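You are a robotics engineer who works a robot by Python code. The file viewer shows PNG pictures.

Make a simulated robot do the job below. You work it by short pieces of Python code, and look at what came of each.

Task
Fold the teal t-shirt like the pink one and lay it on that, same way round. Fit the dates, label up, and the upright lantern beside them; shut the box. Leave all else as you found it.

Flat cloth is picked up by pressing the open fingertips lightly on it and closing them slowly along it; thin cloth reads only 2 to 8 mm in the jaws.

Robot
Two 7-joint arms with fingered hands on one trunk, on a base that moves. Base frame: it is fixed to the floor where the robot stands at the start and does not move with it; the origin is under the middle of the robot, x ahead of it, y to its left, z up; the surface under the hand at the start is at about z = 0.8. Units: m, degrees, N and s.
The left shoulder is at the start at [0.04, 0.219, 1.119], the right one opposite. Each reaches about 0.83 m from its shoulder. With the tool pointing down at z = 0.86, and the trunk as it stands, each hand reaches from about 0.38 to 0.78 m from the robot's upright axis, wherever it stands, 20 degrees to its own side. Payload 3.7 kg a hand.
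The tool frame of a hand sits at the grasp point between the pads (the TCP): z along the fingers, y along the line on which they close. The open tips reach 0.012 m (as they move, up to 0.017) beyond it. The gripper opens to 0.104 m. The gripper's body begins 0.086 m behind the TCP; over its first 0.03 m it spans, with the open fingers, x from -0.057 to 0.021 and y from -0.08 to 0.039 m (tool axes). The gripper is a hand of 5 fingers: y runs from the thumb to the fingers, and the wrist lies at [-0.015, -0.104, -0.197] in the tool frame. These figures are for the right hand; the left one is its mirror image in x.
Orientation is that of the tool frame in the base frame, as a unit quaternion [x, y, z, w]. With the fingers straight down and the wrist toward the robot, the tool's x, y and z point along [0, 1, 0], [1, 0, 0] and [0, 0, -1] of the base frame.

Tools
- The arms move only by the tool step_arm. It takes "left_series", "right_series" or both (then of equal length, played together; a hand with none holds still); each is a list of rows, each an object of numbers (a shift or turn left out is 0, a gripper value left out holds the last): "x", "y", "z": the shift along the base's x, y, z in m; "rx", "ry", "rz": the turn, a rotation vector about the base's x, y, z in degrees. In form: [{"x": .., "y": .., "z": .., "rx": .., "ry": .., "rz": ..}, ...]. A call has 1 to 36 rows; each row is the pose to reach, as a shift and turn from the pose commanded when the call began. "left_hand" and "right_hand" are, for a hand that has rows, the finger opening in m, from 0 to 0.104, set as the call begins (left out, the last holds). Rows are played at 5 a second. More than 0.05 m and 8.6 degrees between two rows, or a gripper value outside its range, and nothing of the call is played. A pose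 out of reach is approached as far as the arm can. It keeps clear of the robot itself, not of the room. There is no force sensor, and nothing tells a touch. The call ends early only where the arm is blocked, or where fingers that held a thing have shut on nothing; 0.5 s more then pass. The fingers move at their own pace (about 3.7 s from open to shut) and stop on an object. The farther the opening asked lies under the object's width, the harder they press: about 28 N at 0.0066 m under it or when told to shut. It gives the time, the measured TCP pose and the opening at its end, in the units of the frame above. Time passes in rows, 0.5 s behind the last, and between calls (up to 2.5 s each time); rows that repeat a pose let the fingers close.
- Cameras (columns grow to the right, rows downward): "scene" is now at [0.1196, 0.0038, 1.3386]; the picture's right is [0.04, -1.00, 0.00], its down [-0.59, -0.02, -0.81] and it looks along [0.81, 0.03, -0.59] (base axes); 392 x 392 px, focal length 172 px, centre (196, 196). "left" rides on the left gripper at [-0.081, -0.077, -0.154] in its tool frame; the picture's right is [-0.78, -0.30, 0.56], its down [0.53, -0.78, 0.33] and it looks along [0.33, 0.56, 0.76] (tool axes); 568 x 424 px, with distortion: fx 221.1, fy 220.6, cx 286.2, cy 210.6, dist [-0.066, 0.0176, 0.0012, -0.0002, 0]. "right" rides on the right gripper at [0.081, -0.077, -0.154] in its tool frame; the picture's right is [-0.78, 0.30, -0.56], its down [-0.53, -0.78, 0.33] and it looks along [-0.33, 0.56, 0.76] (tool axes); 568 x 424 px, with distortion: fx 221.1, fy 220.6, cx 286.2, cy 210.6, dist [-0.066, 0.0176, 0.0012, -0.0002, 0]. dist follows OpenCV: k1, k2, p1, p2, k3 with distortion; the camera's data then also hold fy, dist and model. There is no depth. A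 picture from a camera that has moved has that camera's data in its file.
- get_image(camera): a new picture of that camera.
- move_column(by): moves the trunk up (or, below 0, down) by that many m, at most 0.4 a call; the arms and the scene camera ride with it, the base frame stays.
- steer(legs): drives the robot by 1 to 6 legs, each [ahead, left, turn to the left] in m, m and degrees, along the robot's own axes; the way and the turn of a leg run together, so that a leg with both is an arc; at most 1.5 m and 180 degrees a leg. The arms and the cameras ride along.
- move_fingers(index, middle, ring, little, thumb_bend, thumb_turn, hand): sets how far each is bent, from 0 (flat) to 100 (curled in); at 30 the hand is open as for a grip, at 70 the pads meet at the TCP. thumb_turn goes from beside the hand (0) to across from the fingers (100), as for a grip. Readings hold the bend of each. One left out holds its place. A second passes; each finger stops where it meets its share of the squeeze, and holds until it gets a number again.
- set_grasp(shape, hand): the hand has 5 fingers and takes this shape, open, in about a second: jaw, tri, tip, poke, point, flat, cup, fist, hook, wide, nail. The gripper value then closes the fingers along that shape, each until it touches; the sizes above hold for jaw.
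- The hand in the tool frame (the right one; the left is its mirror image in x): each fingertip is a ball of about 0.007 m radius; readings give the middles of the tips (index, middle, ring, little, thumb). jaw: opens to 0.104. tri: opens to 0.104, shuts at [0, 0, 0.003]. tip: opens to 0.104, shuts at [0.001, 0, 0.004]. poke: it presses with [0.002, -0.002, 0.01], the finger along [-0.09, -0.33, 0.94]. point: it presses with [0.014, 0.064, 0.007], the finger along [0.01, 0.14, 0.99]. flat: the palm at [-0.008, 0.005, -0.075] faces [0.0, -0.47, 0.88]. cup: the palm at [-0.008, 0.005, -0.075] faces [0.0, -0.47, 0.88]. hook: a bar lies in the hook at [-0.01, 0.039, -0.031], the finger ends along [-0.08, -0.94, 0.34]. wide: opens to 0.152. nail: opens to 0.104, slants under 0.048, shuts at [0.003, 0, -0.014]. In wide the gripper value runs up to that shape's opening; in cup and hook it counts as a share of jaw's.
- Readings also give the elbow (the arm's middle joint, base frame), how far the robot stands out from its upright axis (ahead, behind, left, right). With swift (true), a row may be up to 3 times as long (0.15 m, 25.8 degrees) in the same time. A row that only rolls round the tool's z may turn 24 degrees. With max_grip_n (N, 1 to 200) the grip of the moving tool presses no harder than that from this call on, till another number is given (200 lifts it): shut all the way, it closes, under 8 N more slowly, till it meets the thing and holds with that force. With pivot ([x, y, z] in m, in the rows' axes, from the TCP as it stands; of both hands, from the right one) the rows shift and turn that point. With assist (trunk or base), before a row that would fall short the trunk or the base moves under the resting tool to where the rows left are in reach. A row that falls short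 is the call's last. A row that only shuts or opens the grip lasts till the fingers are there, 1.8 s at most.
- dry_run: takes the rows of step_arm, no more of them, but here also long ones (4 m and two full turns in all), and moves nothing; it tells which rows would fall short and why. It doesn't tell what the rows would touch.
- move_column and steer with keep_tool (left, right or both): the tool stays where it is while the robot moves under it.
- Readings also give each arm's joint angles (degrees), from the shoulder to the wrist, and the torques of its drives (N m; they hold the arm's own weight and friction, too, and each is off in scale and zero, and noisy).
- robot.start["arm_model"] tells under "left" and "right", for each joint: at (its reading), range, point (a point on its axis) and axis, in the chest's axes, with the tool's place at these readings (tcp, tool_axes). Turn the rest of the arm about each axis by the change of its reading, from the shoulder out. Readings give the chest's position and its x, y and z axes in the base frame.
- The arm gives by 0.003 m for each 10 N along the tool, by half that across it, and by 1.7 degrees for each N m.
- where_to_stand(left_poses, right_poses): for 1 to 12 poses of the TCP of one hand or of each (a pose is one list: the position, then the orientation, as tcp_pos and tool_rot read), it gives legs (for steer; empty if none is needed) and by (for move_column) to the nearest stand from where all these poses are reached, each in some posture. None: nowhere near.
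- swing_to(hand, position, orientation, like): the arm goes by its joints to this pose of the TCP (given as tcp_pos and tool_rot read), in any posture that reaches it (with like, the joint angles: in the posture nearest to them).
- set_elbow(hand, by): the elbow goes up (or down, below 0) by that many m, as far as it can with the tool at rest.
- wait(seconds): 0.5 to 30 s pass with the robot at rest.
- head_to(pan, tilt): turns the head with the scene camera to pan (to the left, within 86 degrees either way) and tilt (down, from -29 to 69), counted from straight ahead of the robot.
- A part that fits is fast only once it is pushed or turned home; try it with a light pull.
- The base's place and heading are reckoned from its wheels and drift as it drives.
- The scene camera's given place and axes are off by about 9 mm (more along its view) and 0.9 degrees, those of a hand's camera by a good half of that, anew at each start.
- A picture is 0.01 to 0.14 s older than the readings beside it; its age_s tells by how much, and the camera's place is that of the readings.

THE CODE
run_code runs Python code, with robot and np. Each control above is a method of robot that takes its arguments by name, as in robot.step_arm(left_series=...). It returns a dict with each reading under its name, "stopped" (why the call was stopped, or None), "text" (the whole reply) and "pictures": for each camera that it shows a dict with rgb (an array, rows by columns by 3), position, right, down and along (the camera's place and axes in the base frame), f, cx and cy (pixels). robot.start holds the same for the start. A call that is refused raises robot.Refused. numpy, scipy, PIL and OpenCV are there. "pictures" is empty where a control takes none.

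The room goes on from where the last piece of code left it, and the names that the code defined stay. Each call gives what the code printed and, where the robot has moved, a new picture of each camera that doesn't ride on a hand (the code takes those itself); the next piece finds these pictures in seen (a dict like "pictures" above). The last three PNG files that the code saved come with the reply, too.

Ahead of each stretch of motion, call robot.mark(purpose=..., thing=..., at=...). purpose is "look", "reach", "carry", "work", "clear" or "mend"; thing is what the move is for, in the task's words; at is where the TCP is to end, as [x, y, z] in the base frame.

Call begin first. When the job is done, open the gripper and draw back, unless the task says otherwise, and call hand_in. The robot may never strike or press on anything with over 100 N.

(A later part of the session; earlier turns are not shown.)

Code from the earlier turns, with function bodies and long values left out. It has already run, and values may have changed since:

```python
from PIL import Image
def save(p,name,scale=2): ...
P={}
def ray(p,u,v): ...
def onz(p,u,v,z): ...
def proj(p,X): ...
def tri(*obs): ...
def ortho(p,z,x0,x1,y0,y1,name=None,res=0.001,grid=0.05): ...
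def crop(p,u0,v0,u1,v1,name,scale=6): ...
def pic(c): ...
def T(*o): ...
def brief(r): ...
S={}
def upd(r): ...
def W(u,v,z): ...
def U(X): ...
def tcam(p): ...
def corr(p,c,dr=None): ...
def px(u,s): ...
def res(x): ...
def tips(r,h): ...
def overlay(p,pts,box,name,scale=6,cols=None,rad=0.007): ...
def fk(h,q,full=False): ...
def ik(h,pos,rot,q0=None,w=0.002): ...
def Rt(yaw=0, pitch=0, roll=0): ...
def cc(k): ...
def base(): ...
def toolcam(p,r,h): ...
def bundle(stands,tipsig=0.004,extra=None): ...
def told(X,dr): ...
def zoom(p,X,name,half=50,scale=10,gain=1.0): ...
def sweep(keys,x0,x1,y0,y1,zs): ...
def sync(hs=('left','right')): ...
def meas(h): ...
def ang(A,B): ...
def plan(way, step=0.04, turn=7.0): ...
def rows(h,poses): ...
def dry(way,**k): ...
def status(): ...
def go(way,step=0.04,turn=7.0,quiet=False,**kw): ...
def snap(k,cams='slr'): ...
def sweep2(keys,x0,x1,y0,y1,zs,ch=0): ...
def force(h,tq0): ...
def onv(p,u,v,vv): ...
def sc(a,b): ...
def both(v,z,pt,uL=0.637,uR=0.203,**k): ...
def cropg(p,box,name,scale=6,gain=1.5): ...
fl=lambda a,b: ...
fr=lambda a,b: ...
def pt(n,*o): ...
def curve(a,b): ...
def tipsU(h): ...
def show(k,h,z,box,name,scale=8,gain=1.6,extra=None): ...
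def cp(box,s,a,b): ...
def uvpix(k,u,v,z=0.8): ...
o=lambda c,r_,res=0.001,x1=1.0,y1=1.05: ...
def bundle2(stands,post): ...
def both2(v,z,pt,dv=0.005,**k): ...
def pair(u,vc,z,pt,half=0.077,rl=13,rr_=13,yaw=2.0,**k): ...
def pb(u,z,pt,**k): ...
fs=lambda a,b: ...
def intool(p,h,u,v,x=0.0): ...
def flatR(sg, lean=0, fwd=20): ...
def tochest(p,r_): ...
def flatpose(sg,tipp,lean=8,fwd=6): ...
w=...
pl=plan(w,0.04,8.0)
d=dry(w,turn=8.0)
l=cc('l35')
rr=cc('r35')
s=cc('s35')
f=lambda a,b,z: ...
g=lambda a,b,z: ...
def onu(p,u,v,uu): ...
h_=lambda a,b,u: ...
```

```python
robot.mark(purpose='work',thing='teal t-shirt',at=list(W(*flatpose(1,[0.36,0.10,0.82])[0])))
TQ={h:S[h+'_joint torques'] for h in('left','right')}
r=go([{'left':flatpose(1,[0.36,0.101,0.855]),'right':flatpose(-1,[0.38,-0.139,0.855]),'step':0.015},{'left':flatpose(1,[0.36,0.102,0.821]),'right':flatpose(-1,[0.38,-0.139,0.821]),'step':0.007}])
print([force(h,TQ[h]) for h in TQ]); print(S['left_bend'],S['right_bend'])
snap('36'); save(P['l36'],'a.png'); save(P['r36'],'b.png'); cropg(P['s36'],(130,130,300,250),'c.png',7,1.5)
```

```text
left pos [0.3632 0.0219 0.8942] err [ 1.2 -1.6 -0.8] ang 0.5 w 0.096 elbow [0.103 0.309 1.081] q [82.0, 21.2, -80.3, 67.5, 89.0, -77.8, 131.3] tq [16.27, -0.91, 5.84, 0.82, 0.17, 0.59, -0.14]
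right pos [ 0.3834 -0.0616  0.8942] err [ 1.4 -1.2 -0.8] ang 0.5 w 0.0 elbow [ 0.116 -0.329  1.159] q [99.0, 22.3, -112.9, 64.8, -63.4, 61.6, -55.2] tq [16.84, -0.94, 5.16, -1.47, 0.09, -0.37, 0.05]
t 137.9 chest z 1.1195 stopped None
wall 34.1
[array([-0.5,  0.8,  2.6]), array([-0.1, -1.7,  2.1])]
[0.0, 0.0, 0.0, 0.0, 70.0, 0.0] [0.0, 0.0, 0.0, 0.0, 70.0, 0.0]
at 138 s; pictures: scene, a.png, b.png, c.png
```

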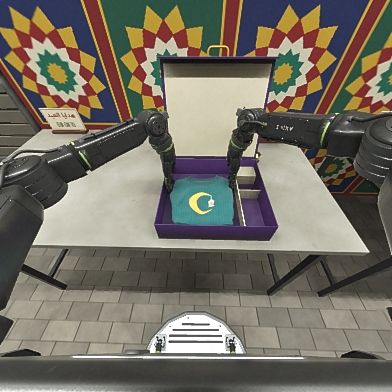

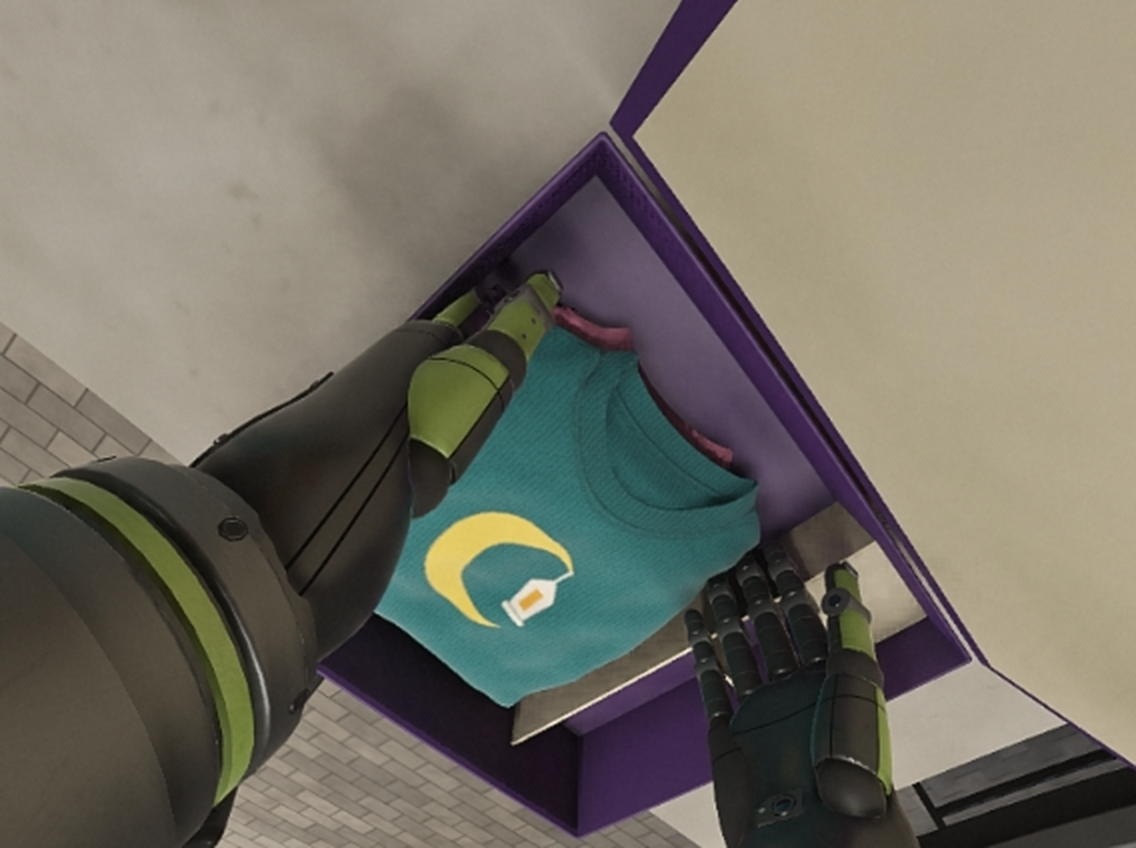

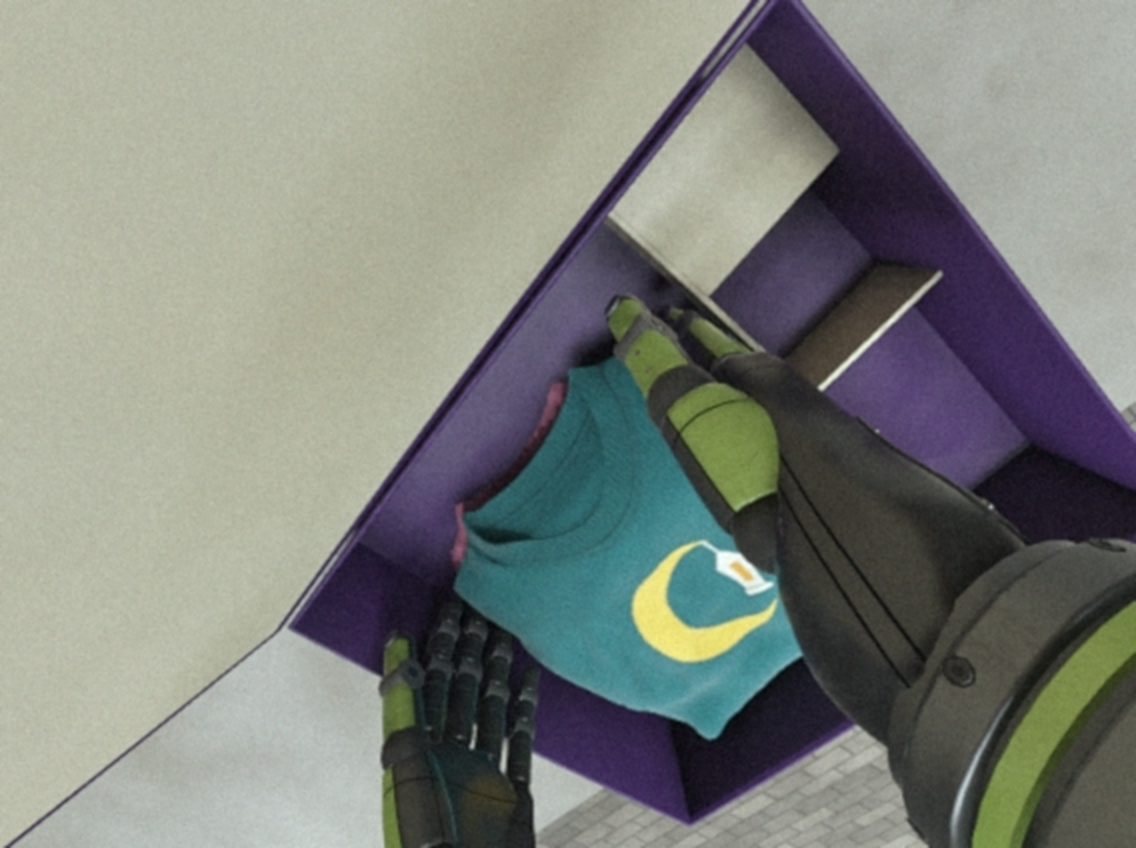

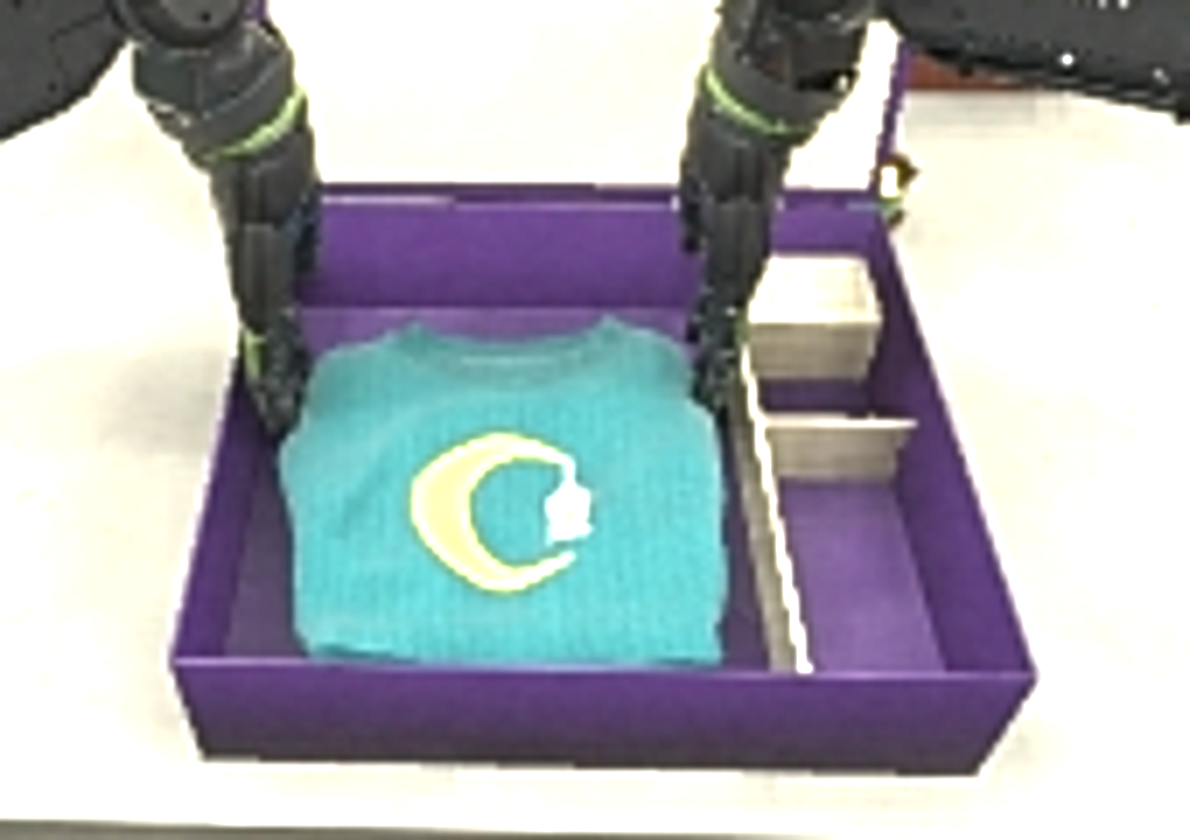

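```python
def fl2(vl,vr,z,du=0.0,**k): return dict(left=flatpose(1,[0.36+du,vl,z]),right=flatpose(-1,[0.38+du,vr,z]),**k)
r=go([fl2(0.102,-0.138,0.816,n=2),fl2(0.098,-0.128,0.819,n=3),fl2(0.086,-0.117,0.83,n=4)])
print([force(h,TQ[h]) for h in TQ])
snap('37','s'); cropg(P['s37'],(130,130,300,250),'a.png',7,1.5)
r=go([fl2(0.102,-0.138,0.832,n=3),fl2(0.101,-0.138,0.868,du=-0.01,n=3)],quiet=True)
snap('38'); cropg(P['s38'],(130,130,300,250),'b.png',7,1.5)
ims=[ortho(tcam(cc(k)),0.832,0.12,0.5,-0.2,0.14,res=0.0006) for k in ['s38','l38','r38']]
Image.fromarray(np.hstack([np.asarray(i) for i in ims])).save('c.png')
```

```text
left pos [0.3631 0.0076 0.9031] err [ 1.1  0.1 -0.9] ang 0.9 w 0.096 elbow [0.107 0.297 1.086] q [83.0, 19.0, -80.1, 66.6, 88.7, -78.9, 132.8] tq [17.47, -2.72, 6.78, 1.89, 0.73, 1.0, -0.07]
right pos [ 0.3835 -0.0412  0.9038] err [ 1.5 -2.7 -0.2] ang 0.9 w 0.0 elbow [ 0.12  -0.314  1.164] q [99.7, 19.4, -112.4, 63.6, -63.5, 62.7, -53.2] tq [17.64, -1.57, 5.77, -0.48, 0.62, -0.74, 0.07]
t 140.4 chest z 1.1194 stopped None
wall 63.0
[array([0.4, 3.4, 0.3]), array([ 1.9, -2.5,  0.2])]
at 143 s; pictures: scene, a.png, b.png, c.png
```

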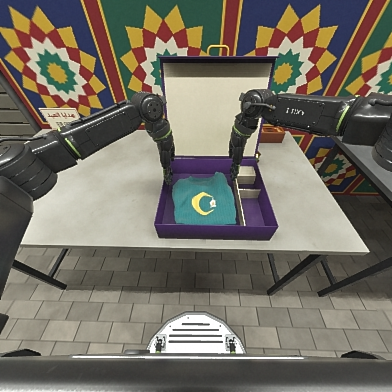

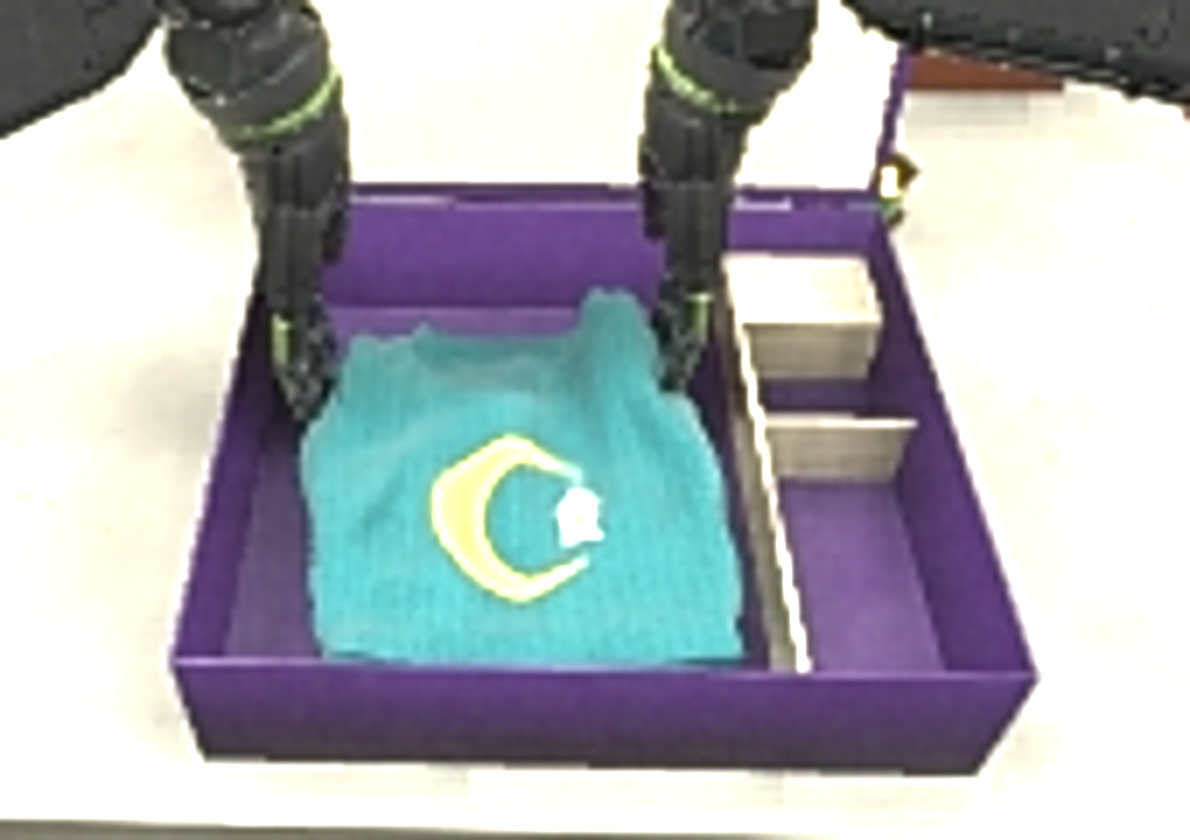

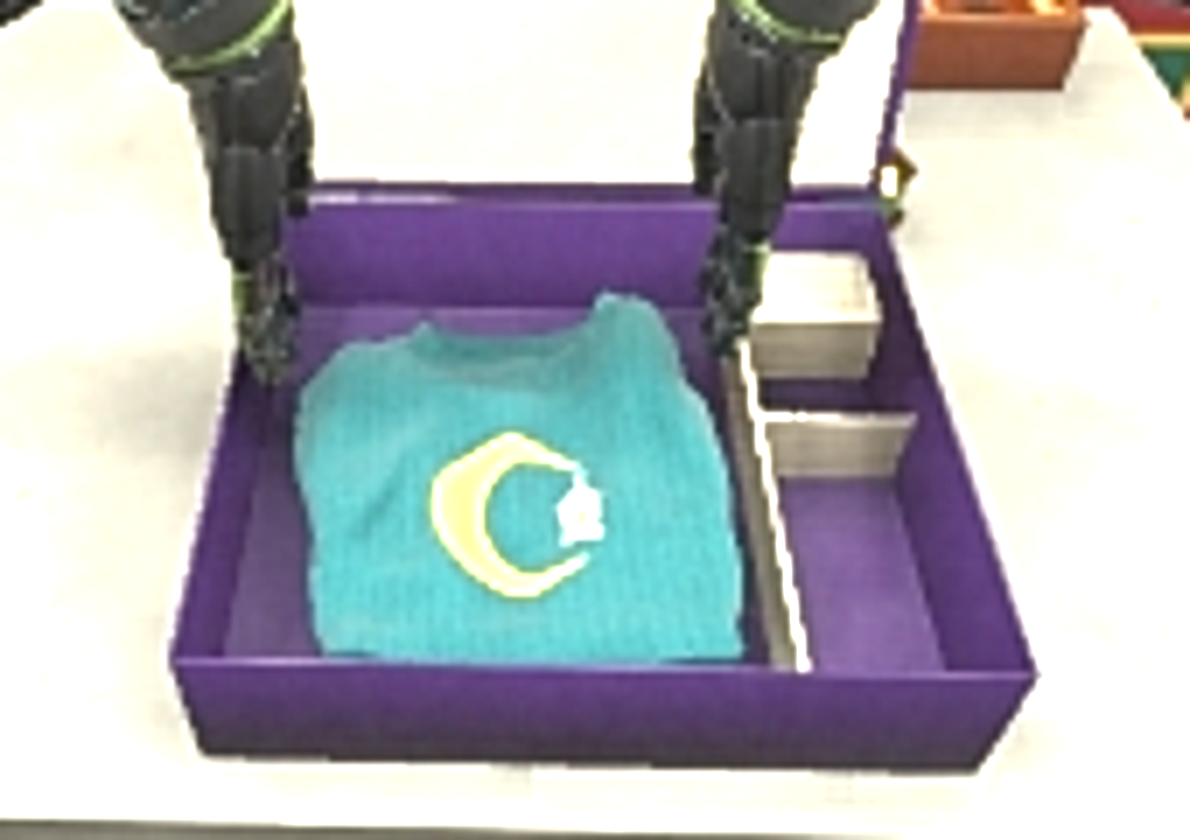

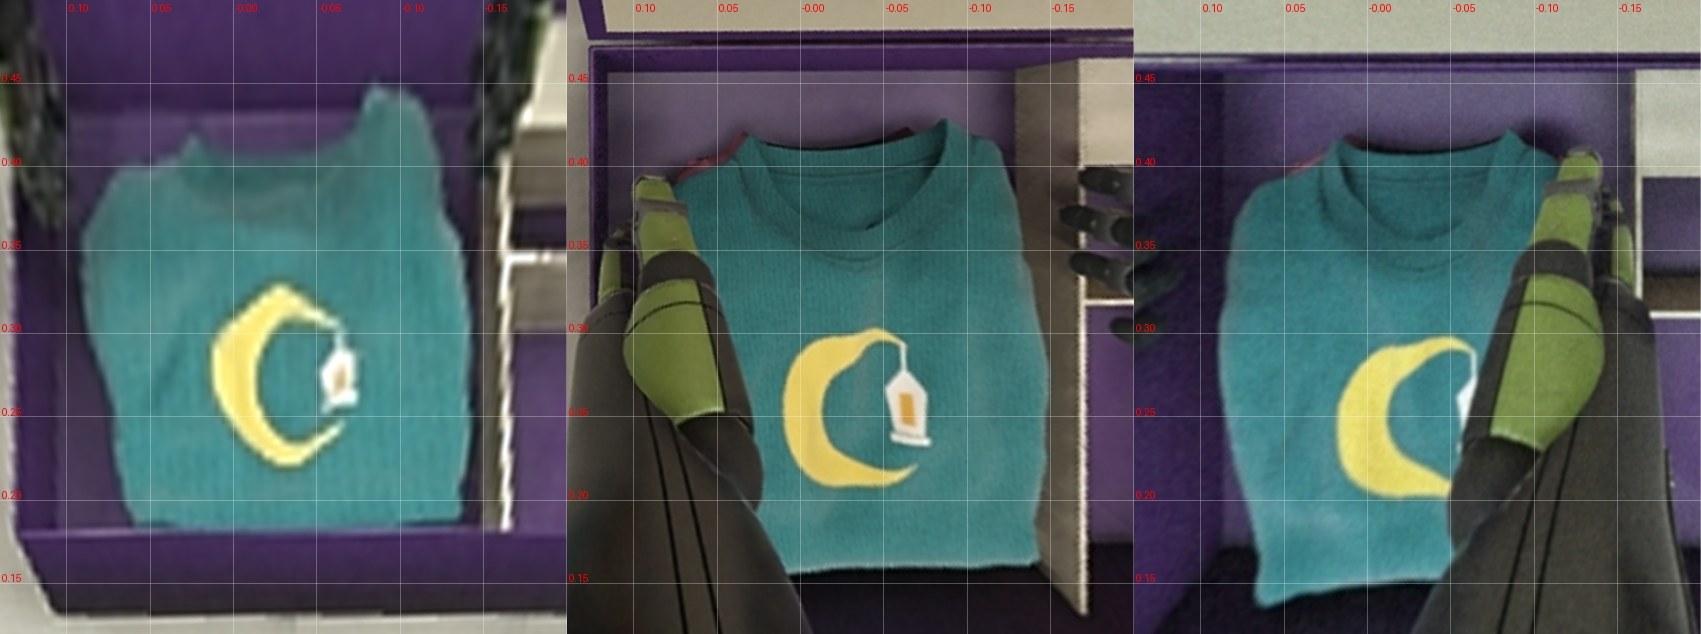

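```python
def f3(L,Rr,**k): return dict(left=flatpose(1,L),right=flatpose(-1,Rr),**k)
robot.mark(purpose='work',thing='teal t-shirt',at=list(W(*flatpose(1,[0.305,0.08,0.83])[0])))
r=go([f3([0.34,0.101,0.868],[0.385,-0.103,0.868],n=2),f3([0.325,0.101,0.868],[0.385,-0.103,0.836],n=4),f3([0.315,0.101,0.868],[0.38,-0.106,0.866],n=2),
      f3([0.31,0.101,0.862],[0.295,-0.143,0.864],n=4),f3([0.31,0.1,0.827],[0.295,-0.143,0.827],n=4),f3([0.31,0.079,0.83],[0.295,-0.127,0.83],n=4),
      f3([0.31,0.098,0.833],[0.295,-0.141,0.833],n=2),f3([0.31,0.1,0.93],[0.295,-0.141,0.93],step=0.025)])
snap('39'); cropg(P['s39'],(130,130,300,250),'b.png',7,1.5); save(P['l39'],'a.png')
ims=[ortho(tcam(cc(k)),0.832,0.12,0.5,-0.2,0.14,res=0.0006) for k in ['s39','l39','r39']]
Image.fromarray(np.hstack([np.asarray(i) for i in ims])).save('c.png')
```

```text
left pos [0.3127 0.0191 1.0037] err [ 0.7 -2.3 -0.3] ang 0.3 w 0.096 elbow [0.094 0.336 1.13 ] q [91.2, 26.5, -76.0, 82.2, 94.6, -87.4, 142.8] tq [15.98, 0.15, 6.8, 0.29, -0.02, 0.52, -0.04]
right pos [ 0.2984 -0.0633  1.0038] err [ 1.4 -0.9 -0.2] ang 0.2 w 0.0 elbow [ 0.072 -0.384  1.232] q [115.6, 33.1, -112.0, 90.3, -62.3, 66.1, -40.2] tq [14.74, -0.72, 6.25, -1.71, -0.01, -0.38, 0.01]
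t 149.0 chest z 1.1189 stopped None
wall 80.7
at 149 s; pictures: scene, b.png, a.png, c.png
```

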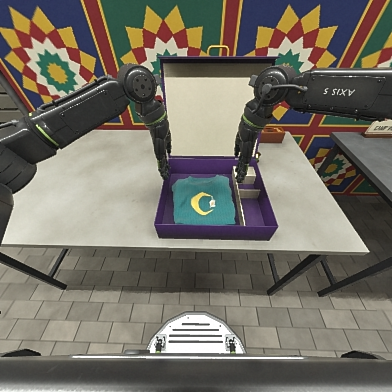

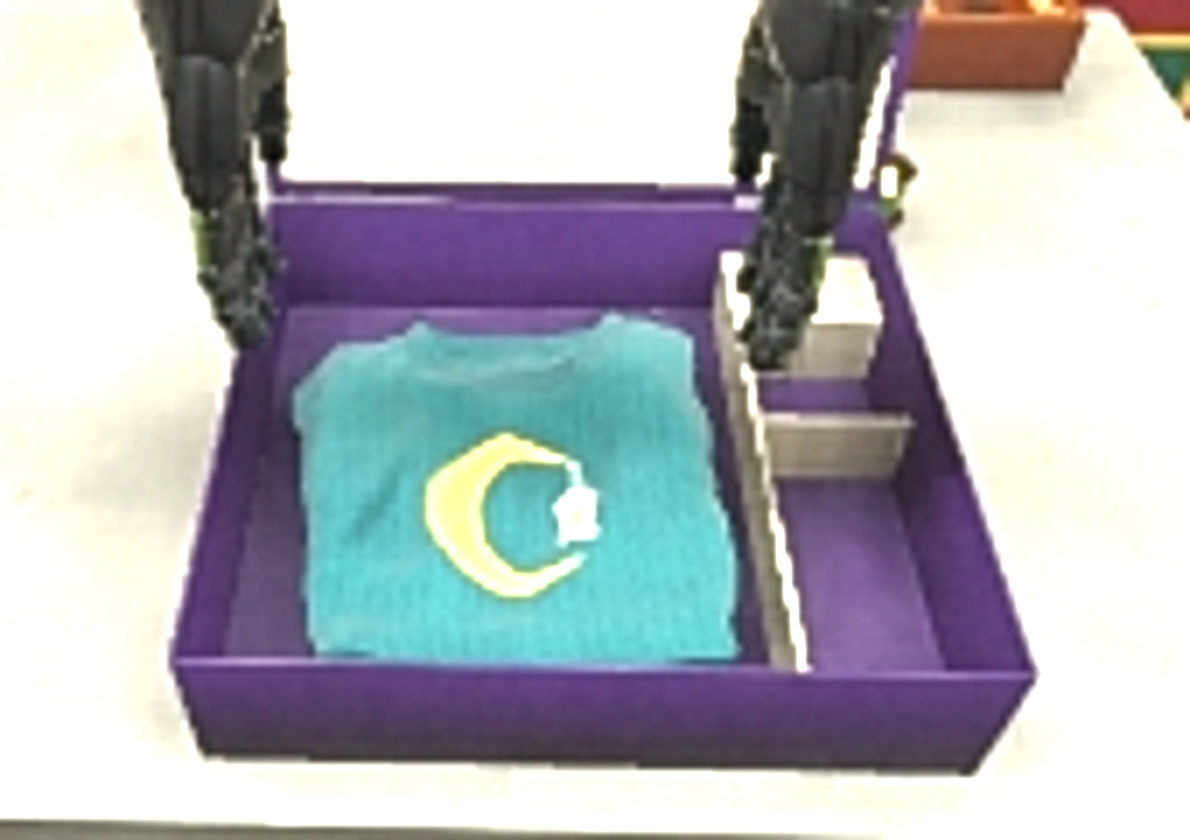

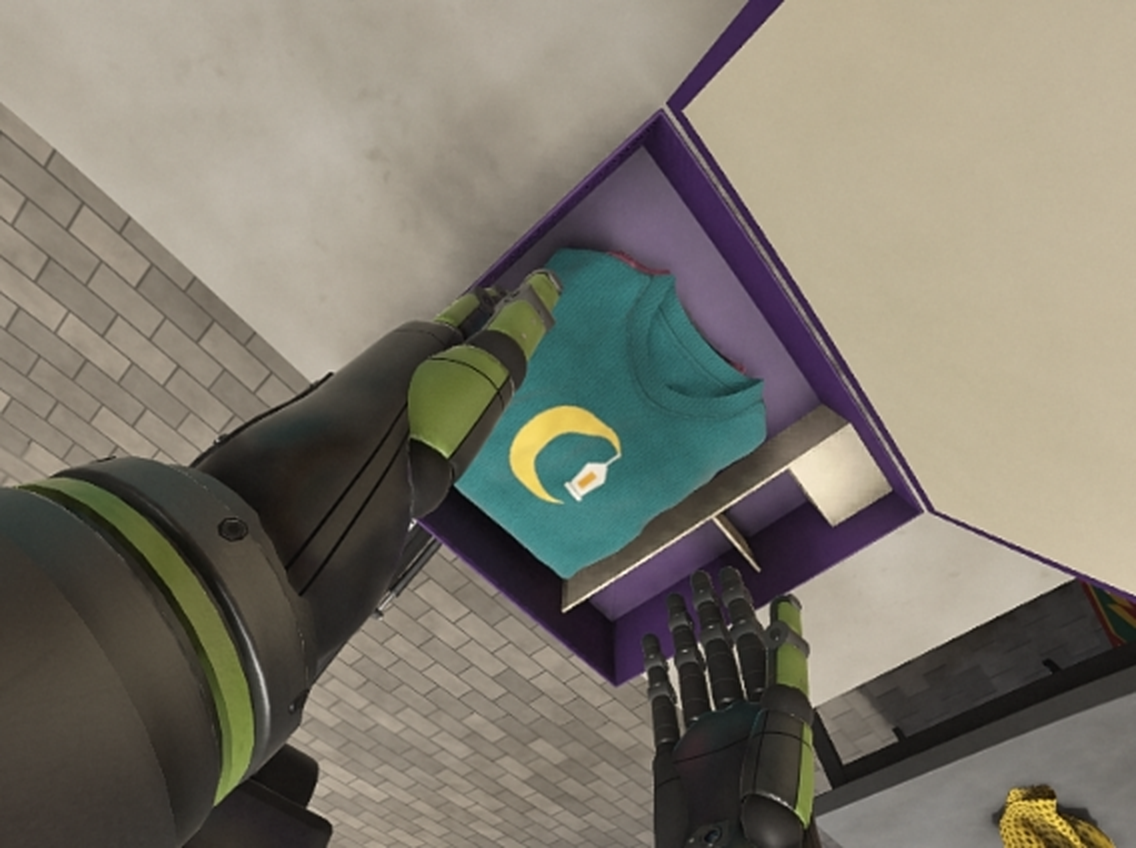

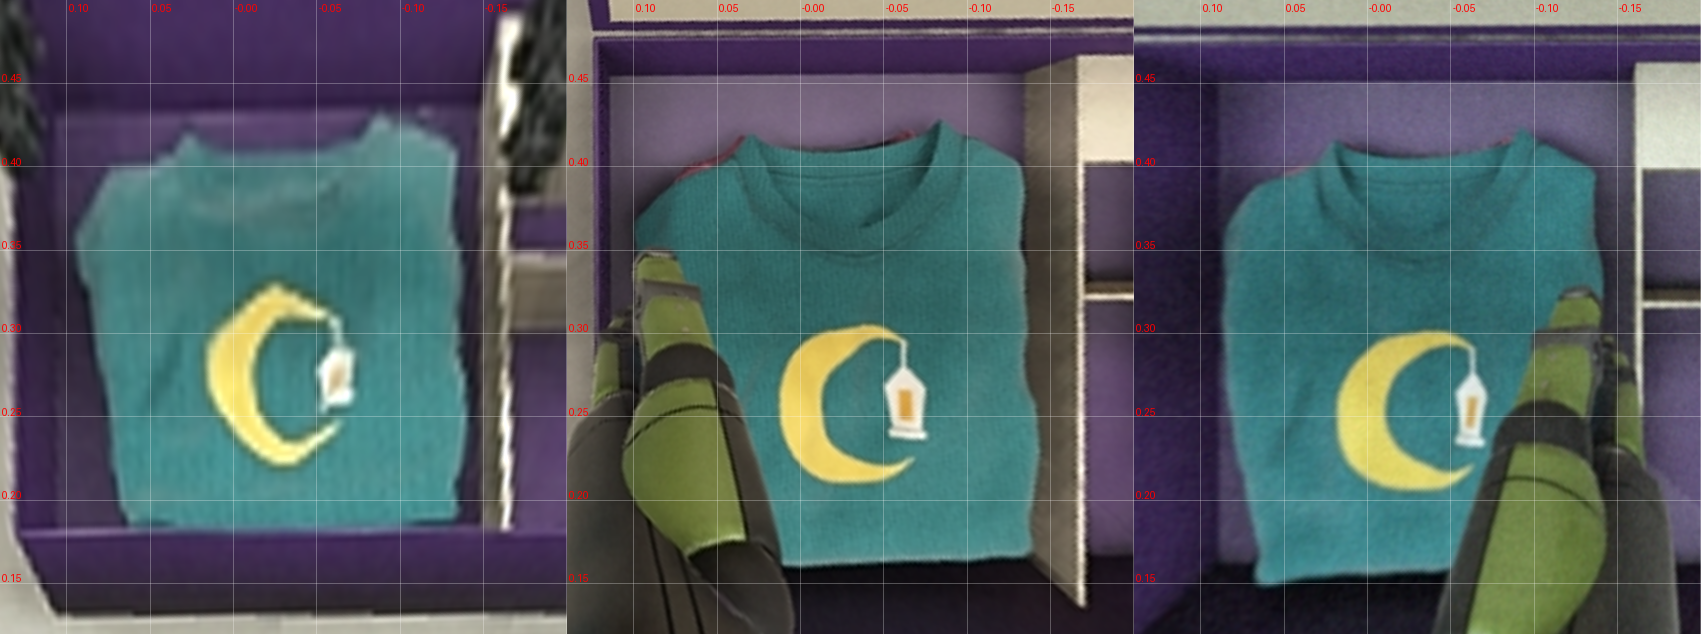

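```python
robot.mark(purpose='clear',thing='teal t-shirt',at=list(W(0.17,-0.27,1.08)))
w=[{'left':([0.15,0.28,1.08],Rt(0,0,0)),'right':([0.17,-0.27,1.08],Rt(0,10,0))}]
pl=plan(w,0.04,8.0)
for h in pl:
    X=np.array([p+r_@np.array([0,0.113,-0.02]) for p,r_ in pl[h]]); print(h,X.max(0).round(3),X.min(0).round(3))
d=dry(w,turn=8.0)
if 'every row is in reach' in d['text']:
    r=go(w,turn=8.0,quiet=True)
    upd(robot.set_grasp(shape='jaw',hand='left')); upd(robot.set_grasp(shape='jaw',hand='right'))
    robot.mark(purpose='reach',thing='dates',at=list(W(0.36,-0.44,1.08)))
    r=upd(robot.steer(legs=[[0.185,-0.19,0]])); print(r['stopped'],base(),r['stands out']); sync(); status()
    snap('40'); save(P['s40'],'a.png',3); save(P['r40'],'b.png'); save(P['l40'],'c.png')
```

```text
left [0.322 0.28  1.1  ] [0.263 0.127 0.937]
right [ 0.32  -0.165  1.119] [ 0.278 -0.27   0.938]
13 rows: every row is in reach
left fingertips at the last pose, as now bent (base frame): [[0.199, 0.304, 1.104], [0.205, 0.327, 1.098], [0.194, 0.347, 1.103], [0.168, 0.366, 1.116], [0.165, 0.268, 1.126]]
right fingertips at the last pose, as now bent (base frame): [[0.3, -0.213, 1.121], [0.315, -0.234, 1.117], [0.308, -0.256, 1.12], [0.289, -0.282, 1.129], [0.253, -0.192, 1.136]]
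None [-0.04487836 -0.19608208  1.3       ] [0.47, 0.37, 0.59, 0.59]
left pos [0.3349 0.0959 1.0797] err [0. 0. 0.] ang 0.0 w 0.1016 elbow [0.076 0.328 1.152] q [105.1, 75.1, -69.8, 128.8, 85.2, -92.0, 51.5] tq [8.08, -3.19, 5.66, -2.27, -0.54, 0.62, -0.07]
right pos [ 0.3533 -0.4532  1.0793] err [0. 0. 0.] ang 0.0 w 0.0965 elbow [ 0.069 -0.714  1.195] q [144.5, 75.2, -114.0, 137.0, -101.8, 78.2, -116.1] tq [6.42, -7.4, 5.1, -2.58, -0.79, -0.52, 0.05]
t 156.4 chest z 1.1183 stopped None
at 158 s; pictures: scene, a.png, b.png, c.png
```

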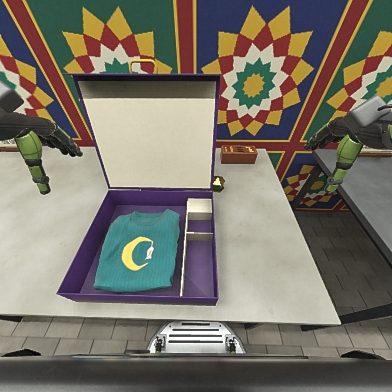

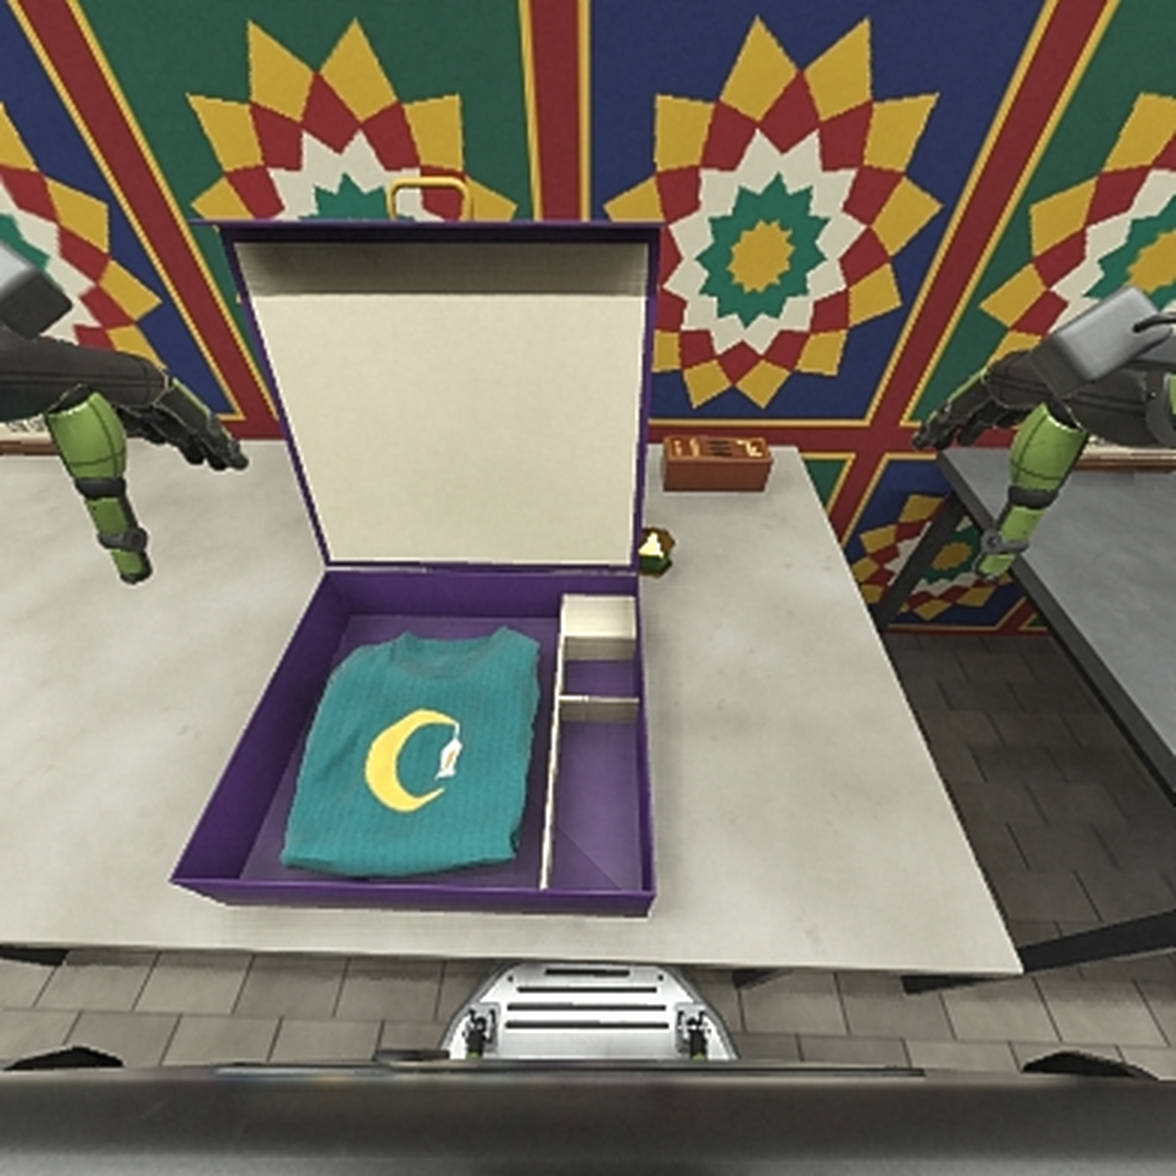

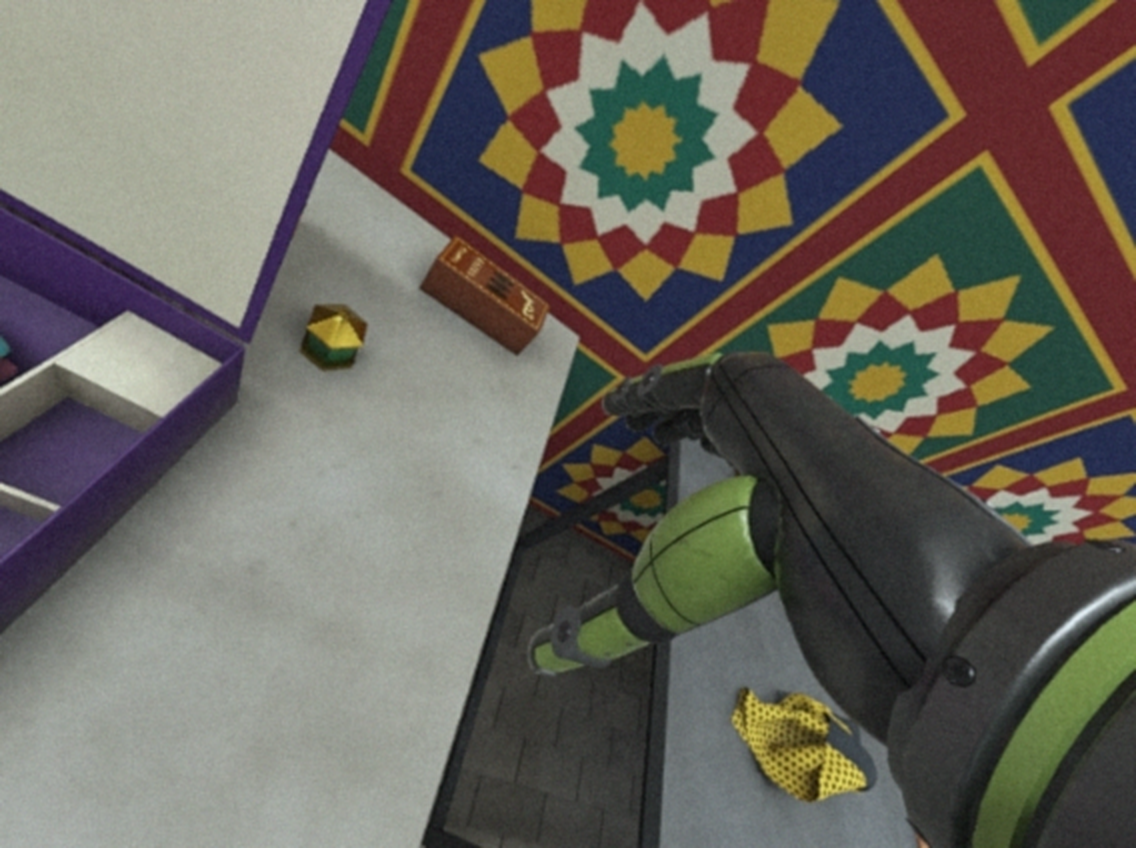

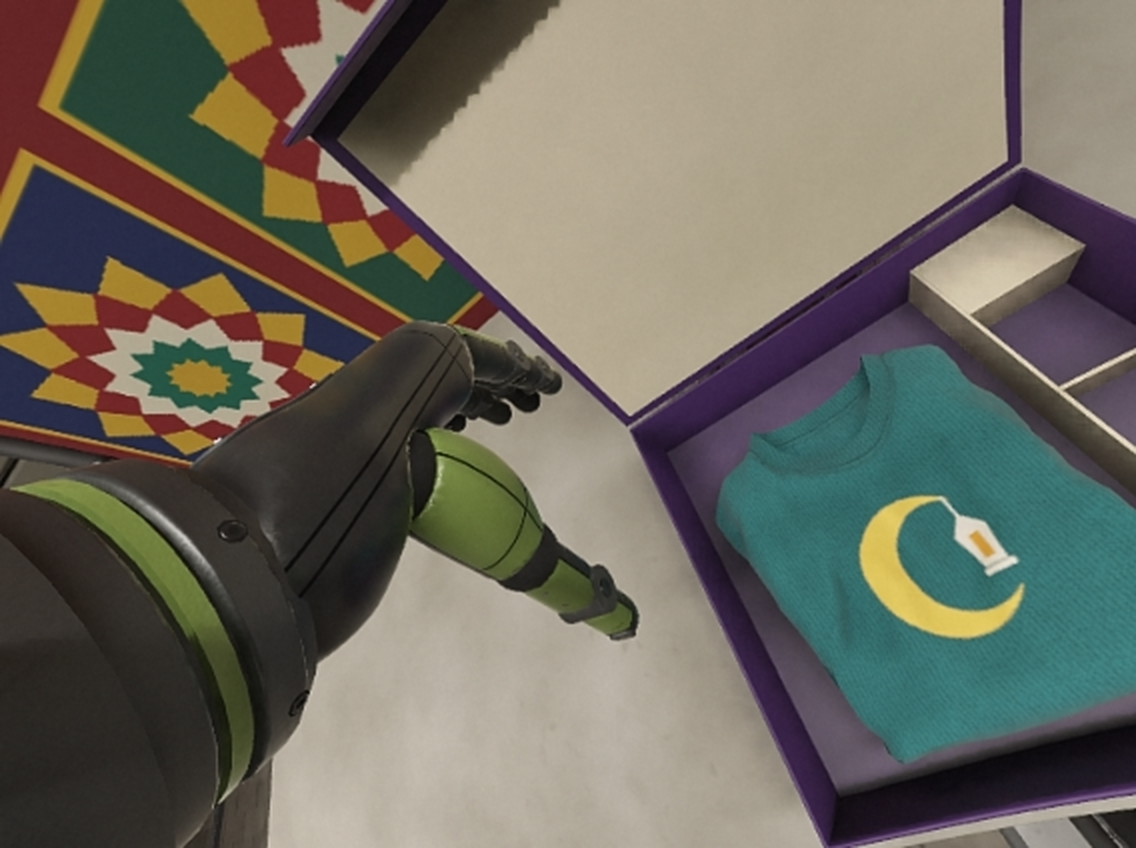

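```python
status()
print(base())
import inspect
save(P['s40'],'a.png',3); save(P['r40'],'b.png',2); save(P['l40'],'c.png',2)
```

```text
left pos [0.3349 0.0959 1.0797] err [0. 0. 0.] ang 0.0 w 0.1016 elbow [0.076 0.328 1.152] q [105.1, 75.1, -69.8, 128.8, 85.2, -92.0, 51.5] tq [8.08, -3.19, 5.66, -2.27, -0.54, 0.62, -0.07]
right pos [ 0.3533 -0.4532  1.0793] err [0. 0. 0.] ang 0.0 w 0.0965 elbow [ 0.069 -0.714  1.195] q [144.5, 75.2, -114.0, 137.0, -101.8, 78.2, -116.1] tq [6.42, -7.4, 5.1, -2.58, -0.79, -0.52, 0.05]
t 156.4 chest z 1.1183 stopped None
[-0.04487836 -0.19608208  1.3       ]
at 158 s; pictures: a.png, b.png, c.png
```

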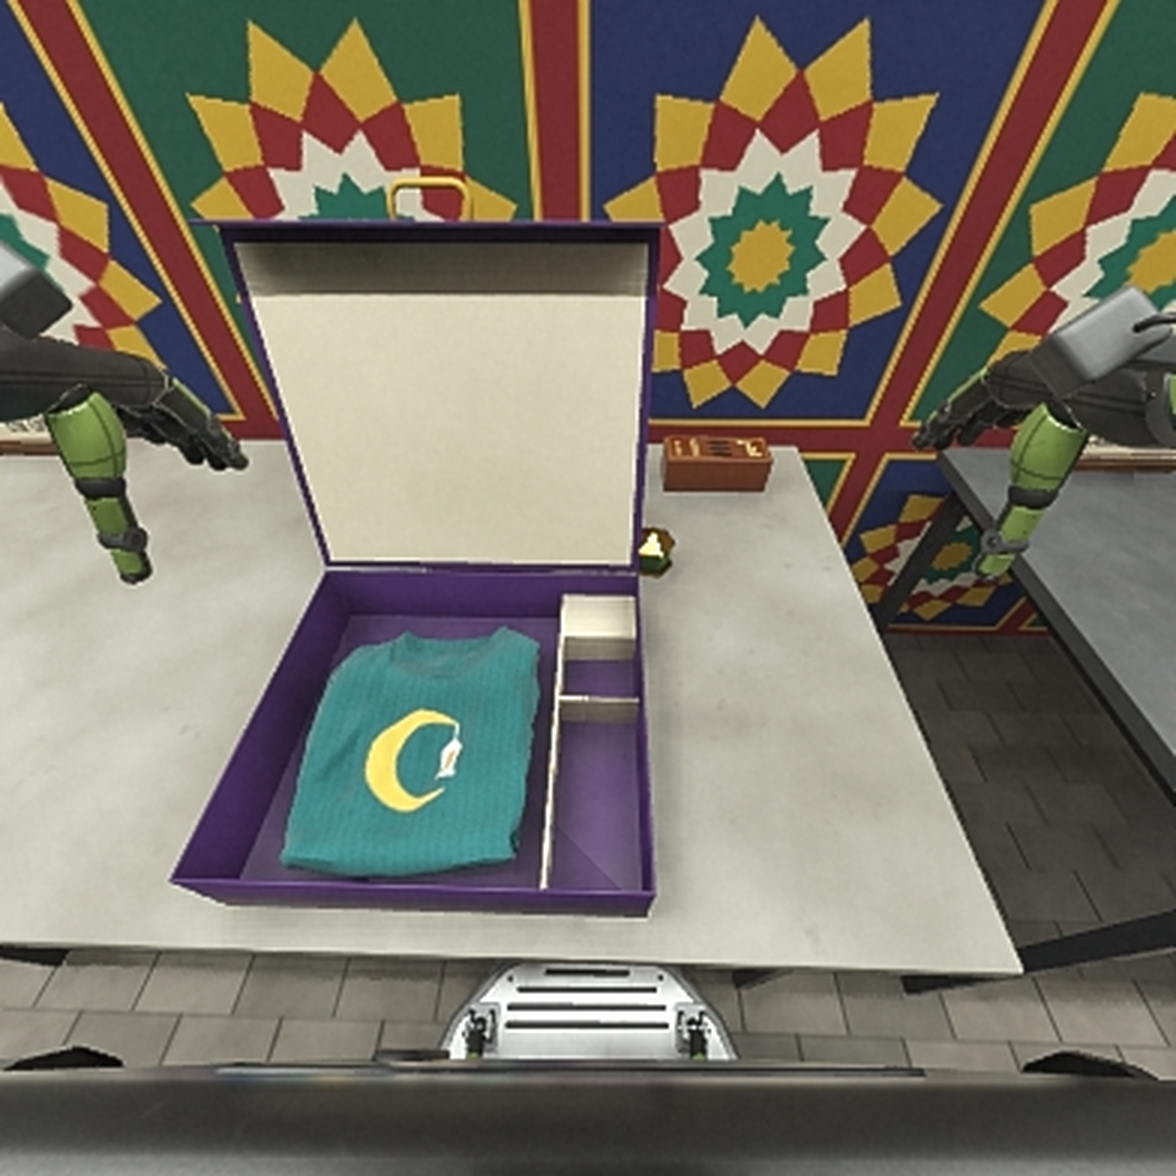

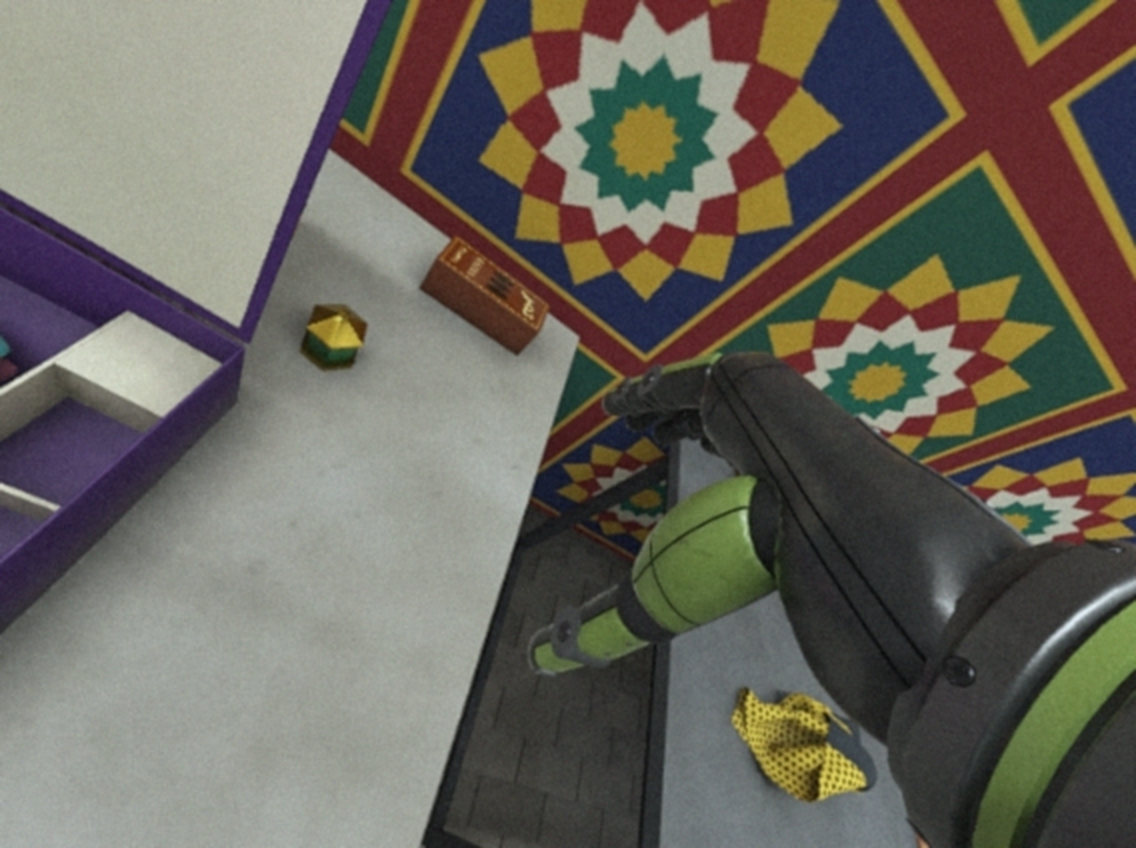

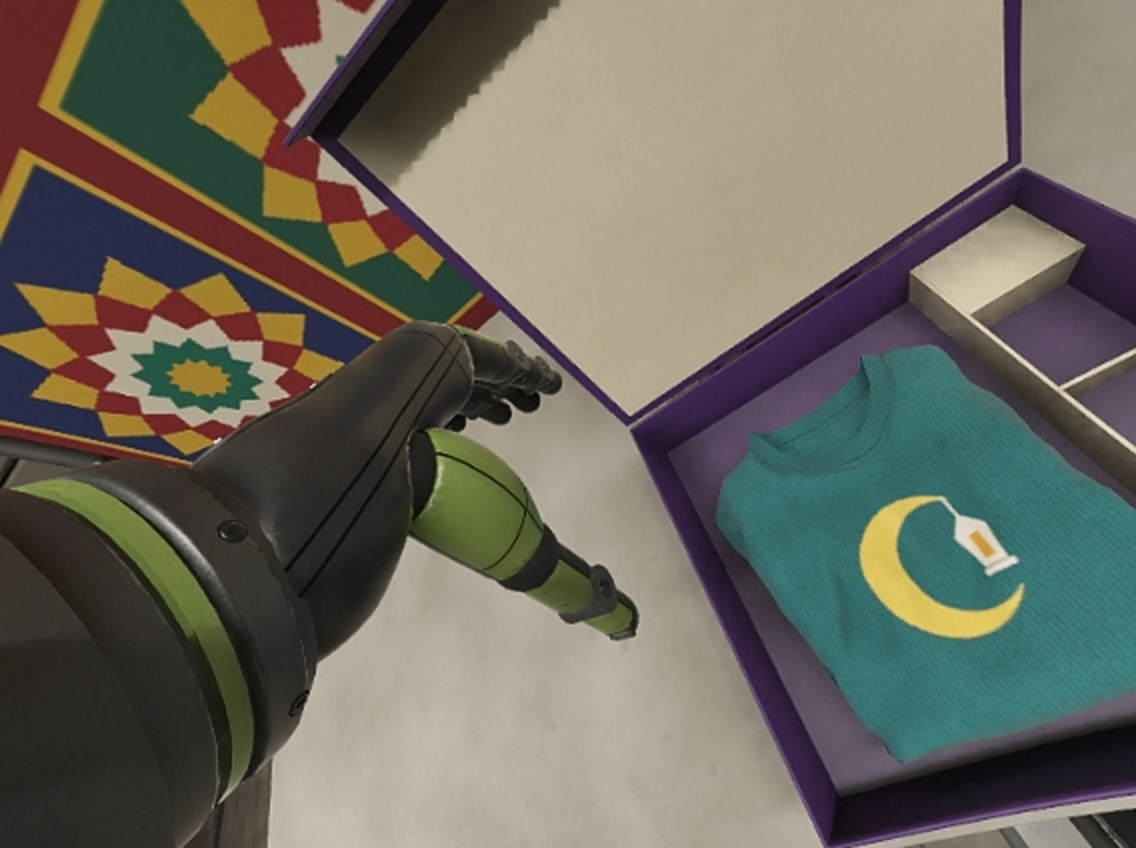

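```python
bs=(205,135,275,200); br=(140,105,290,195)
cropg(P['s40'],bs,'a.png',14,1.3); cropg(P['r40'],br,'b.png',8,1.5)
cropg(P['s40'],(170,180,230,312),'c.png',9,1.3)
```

```text
at 158 s; pictures: a.png, b.png, c.png
```

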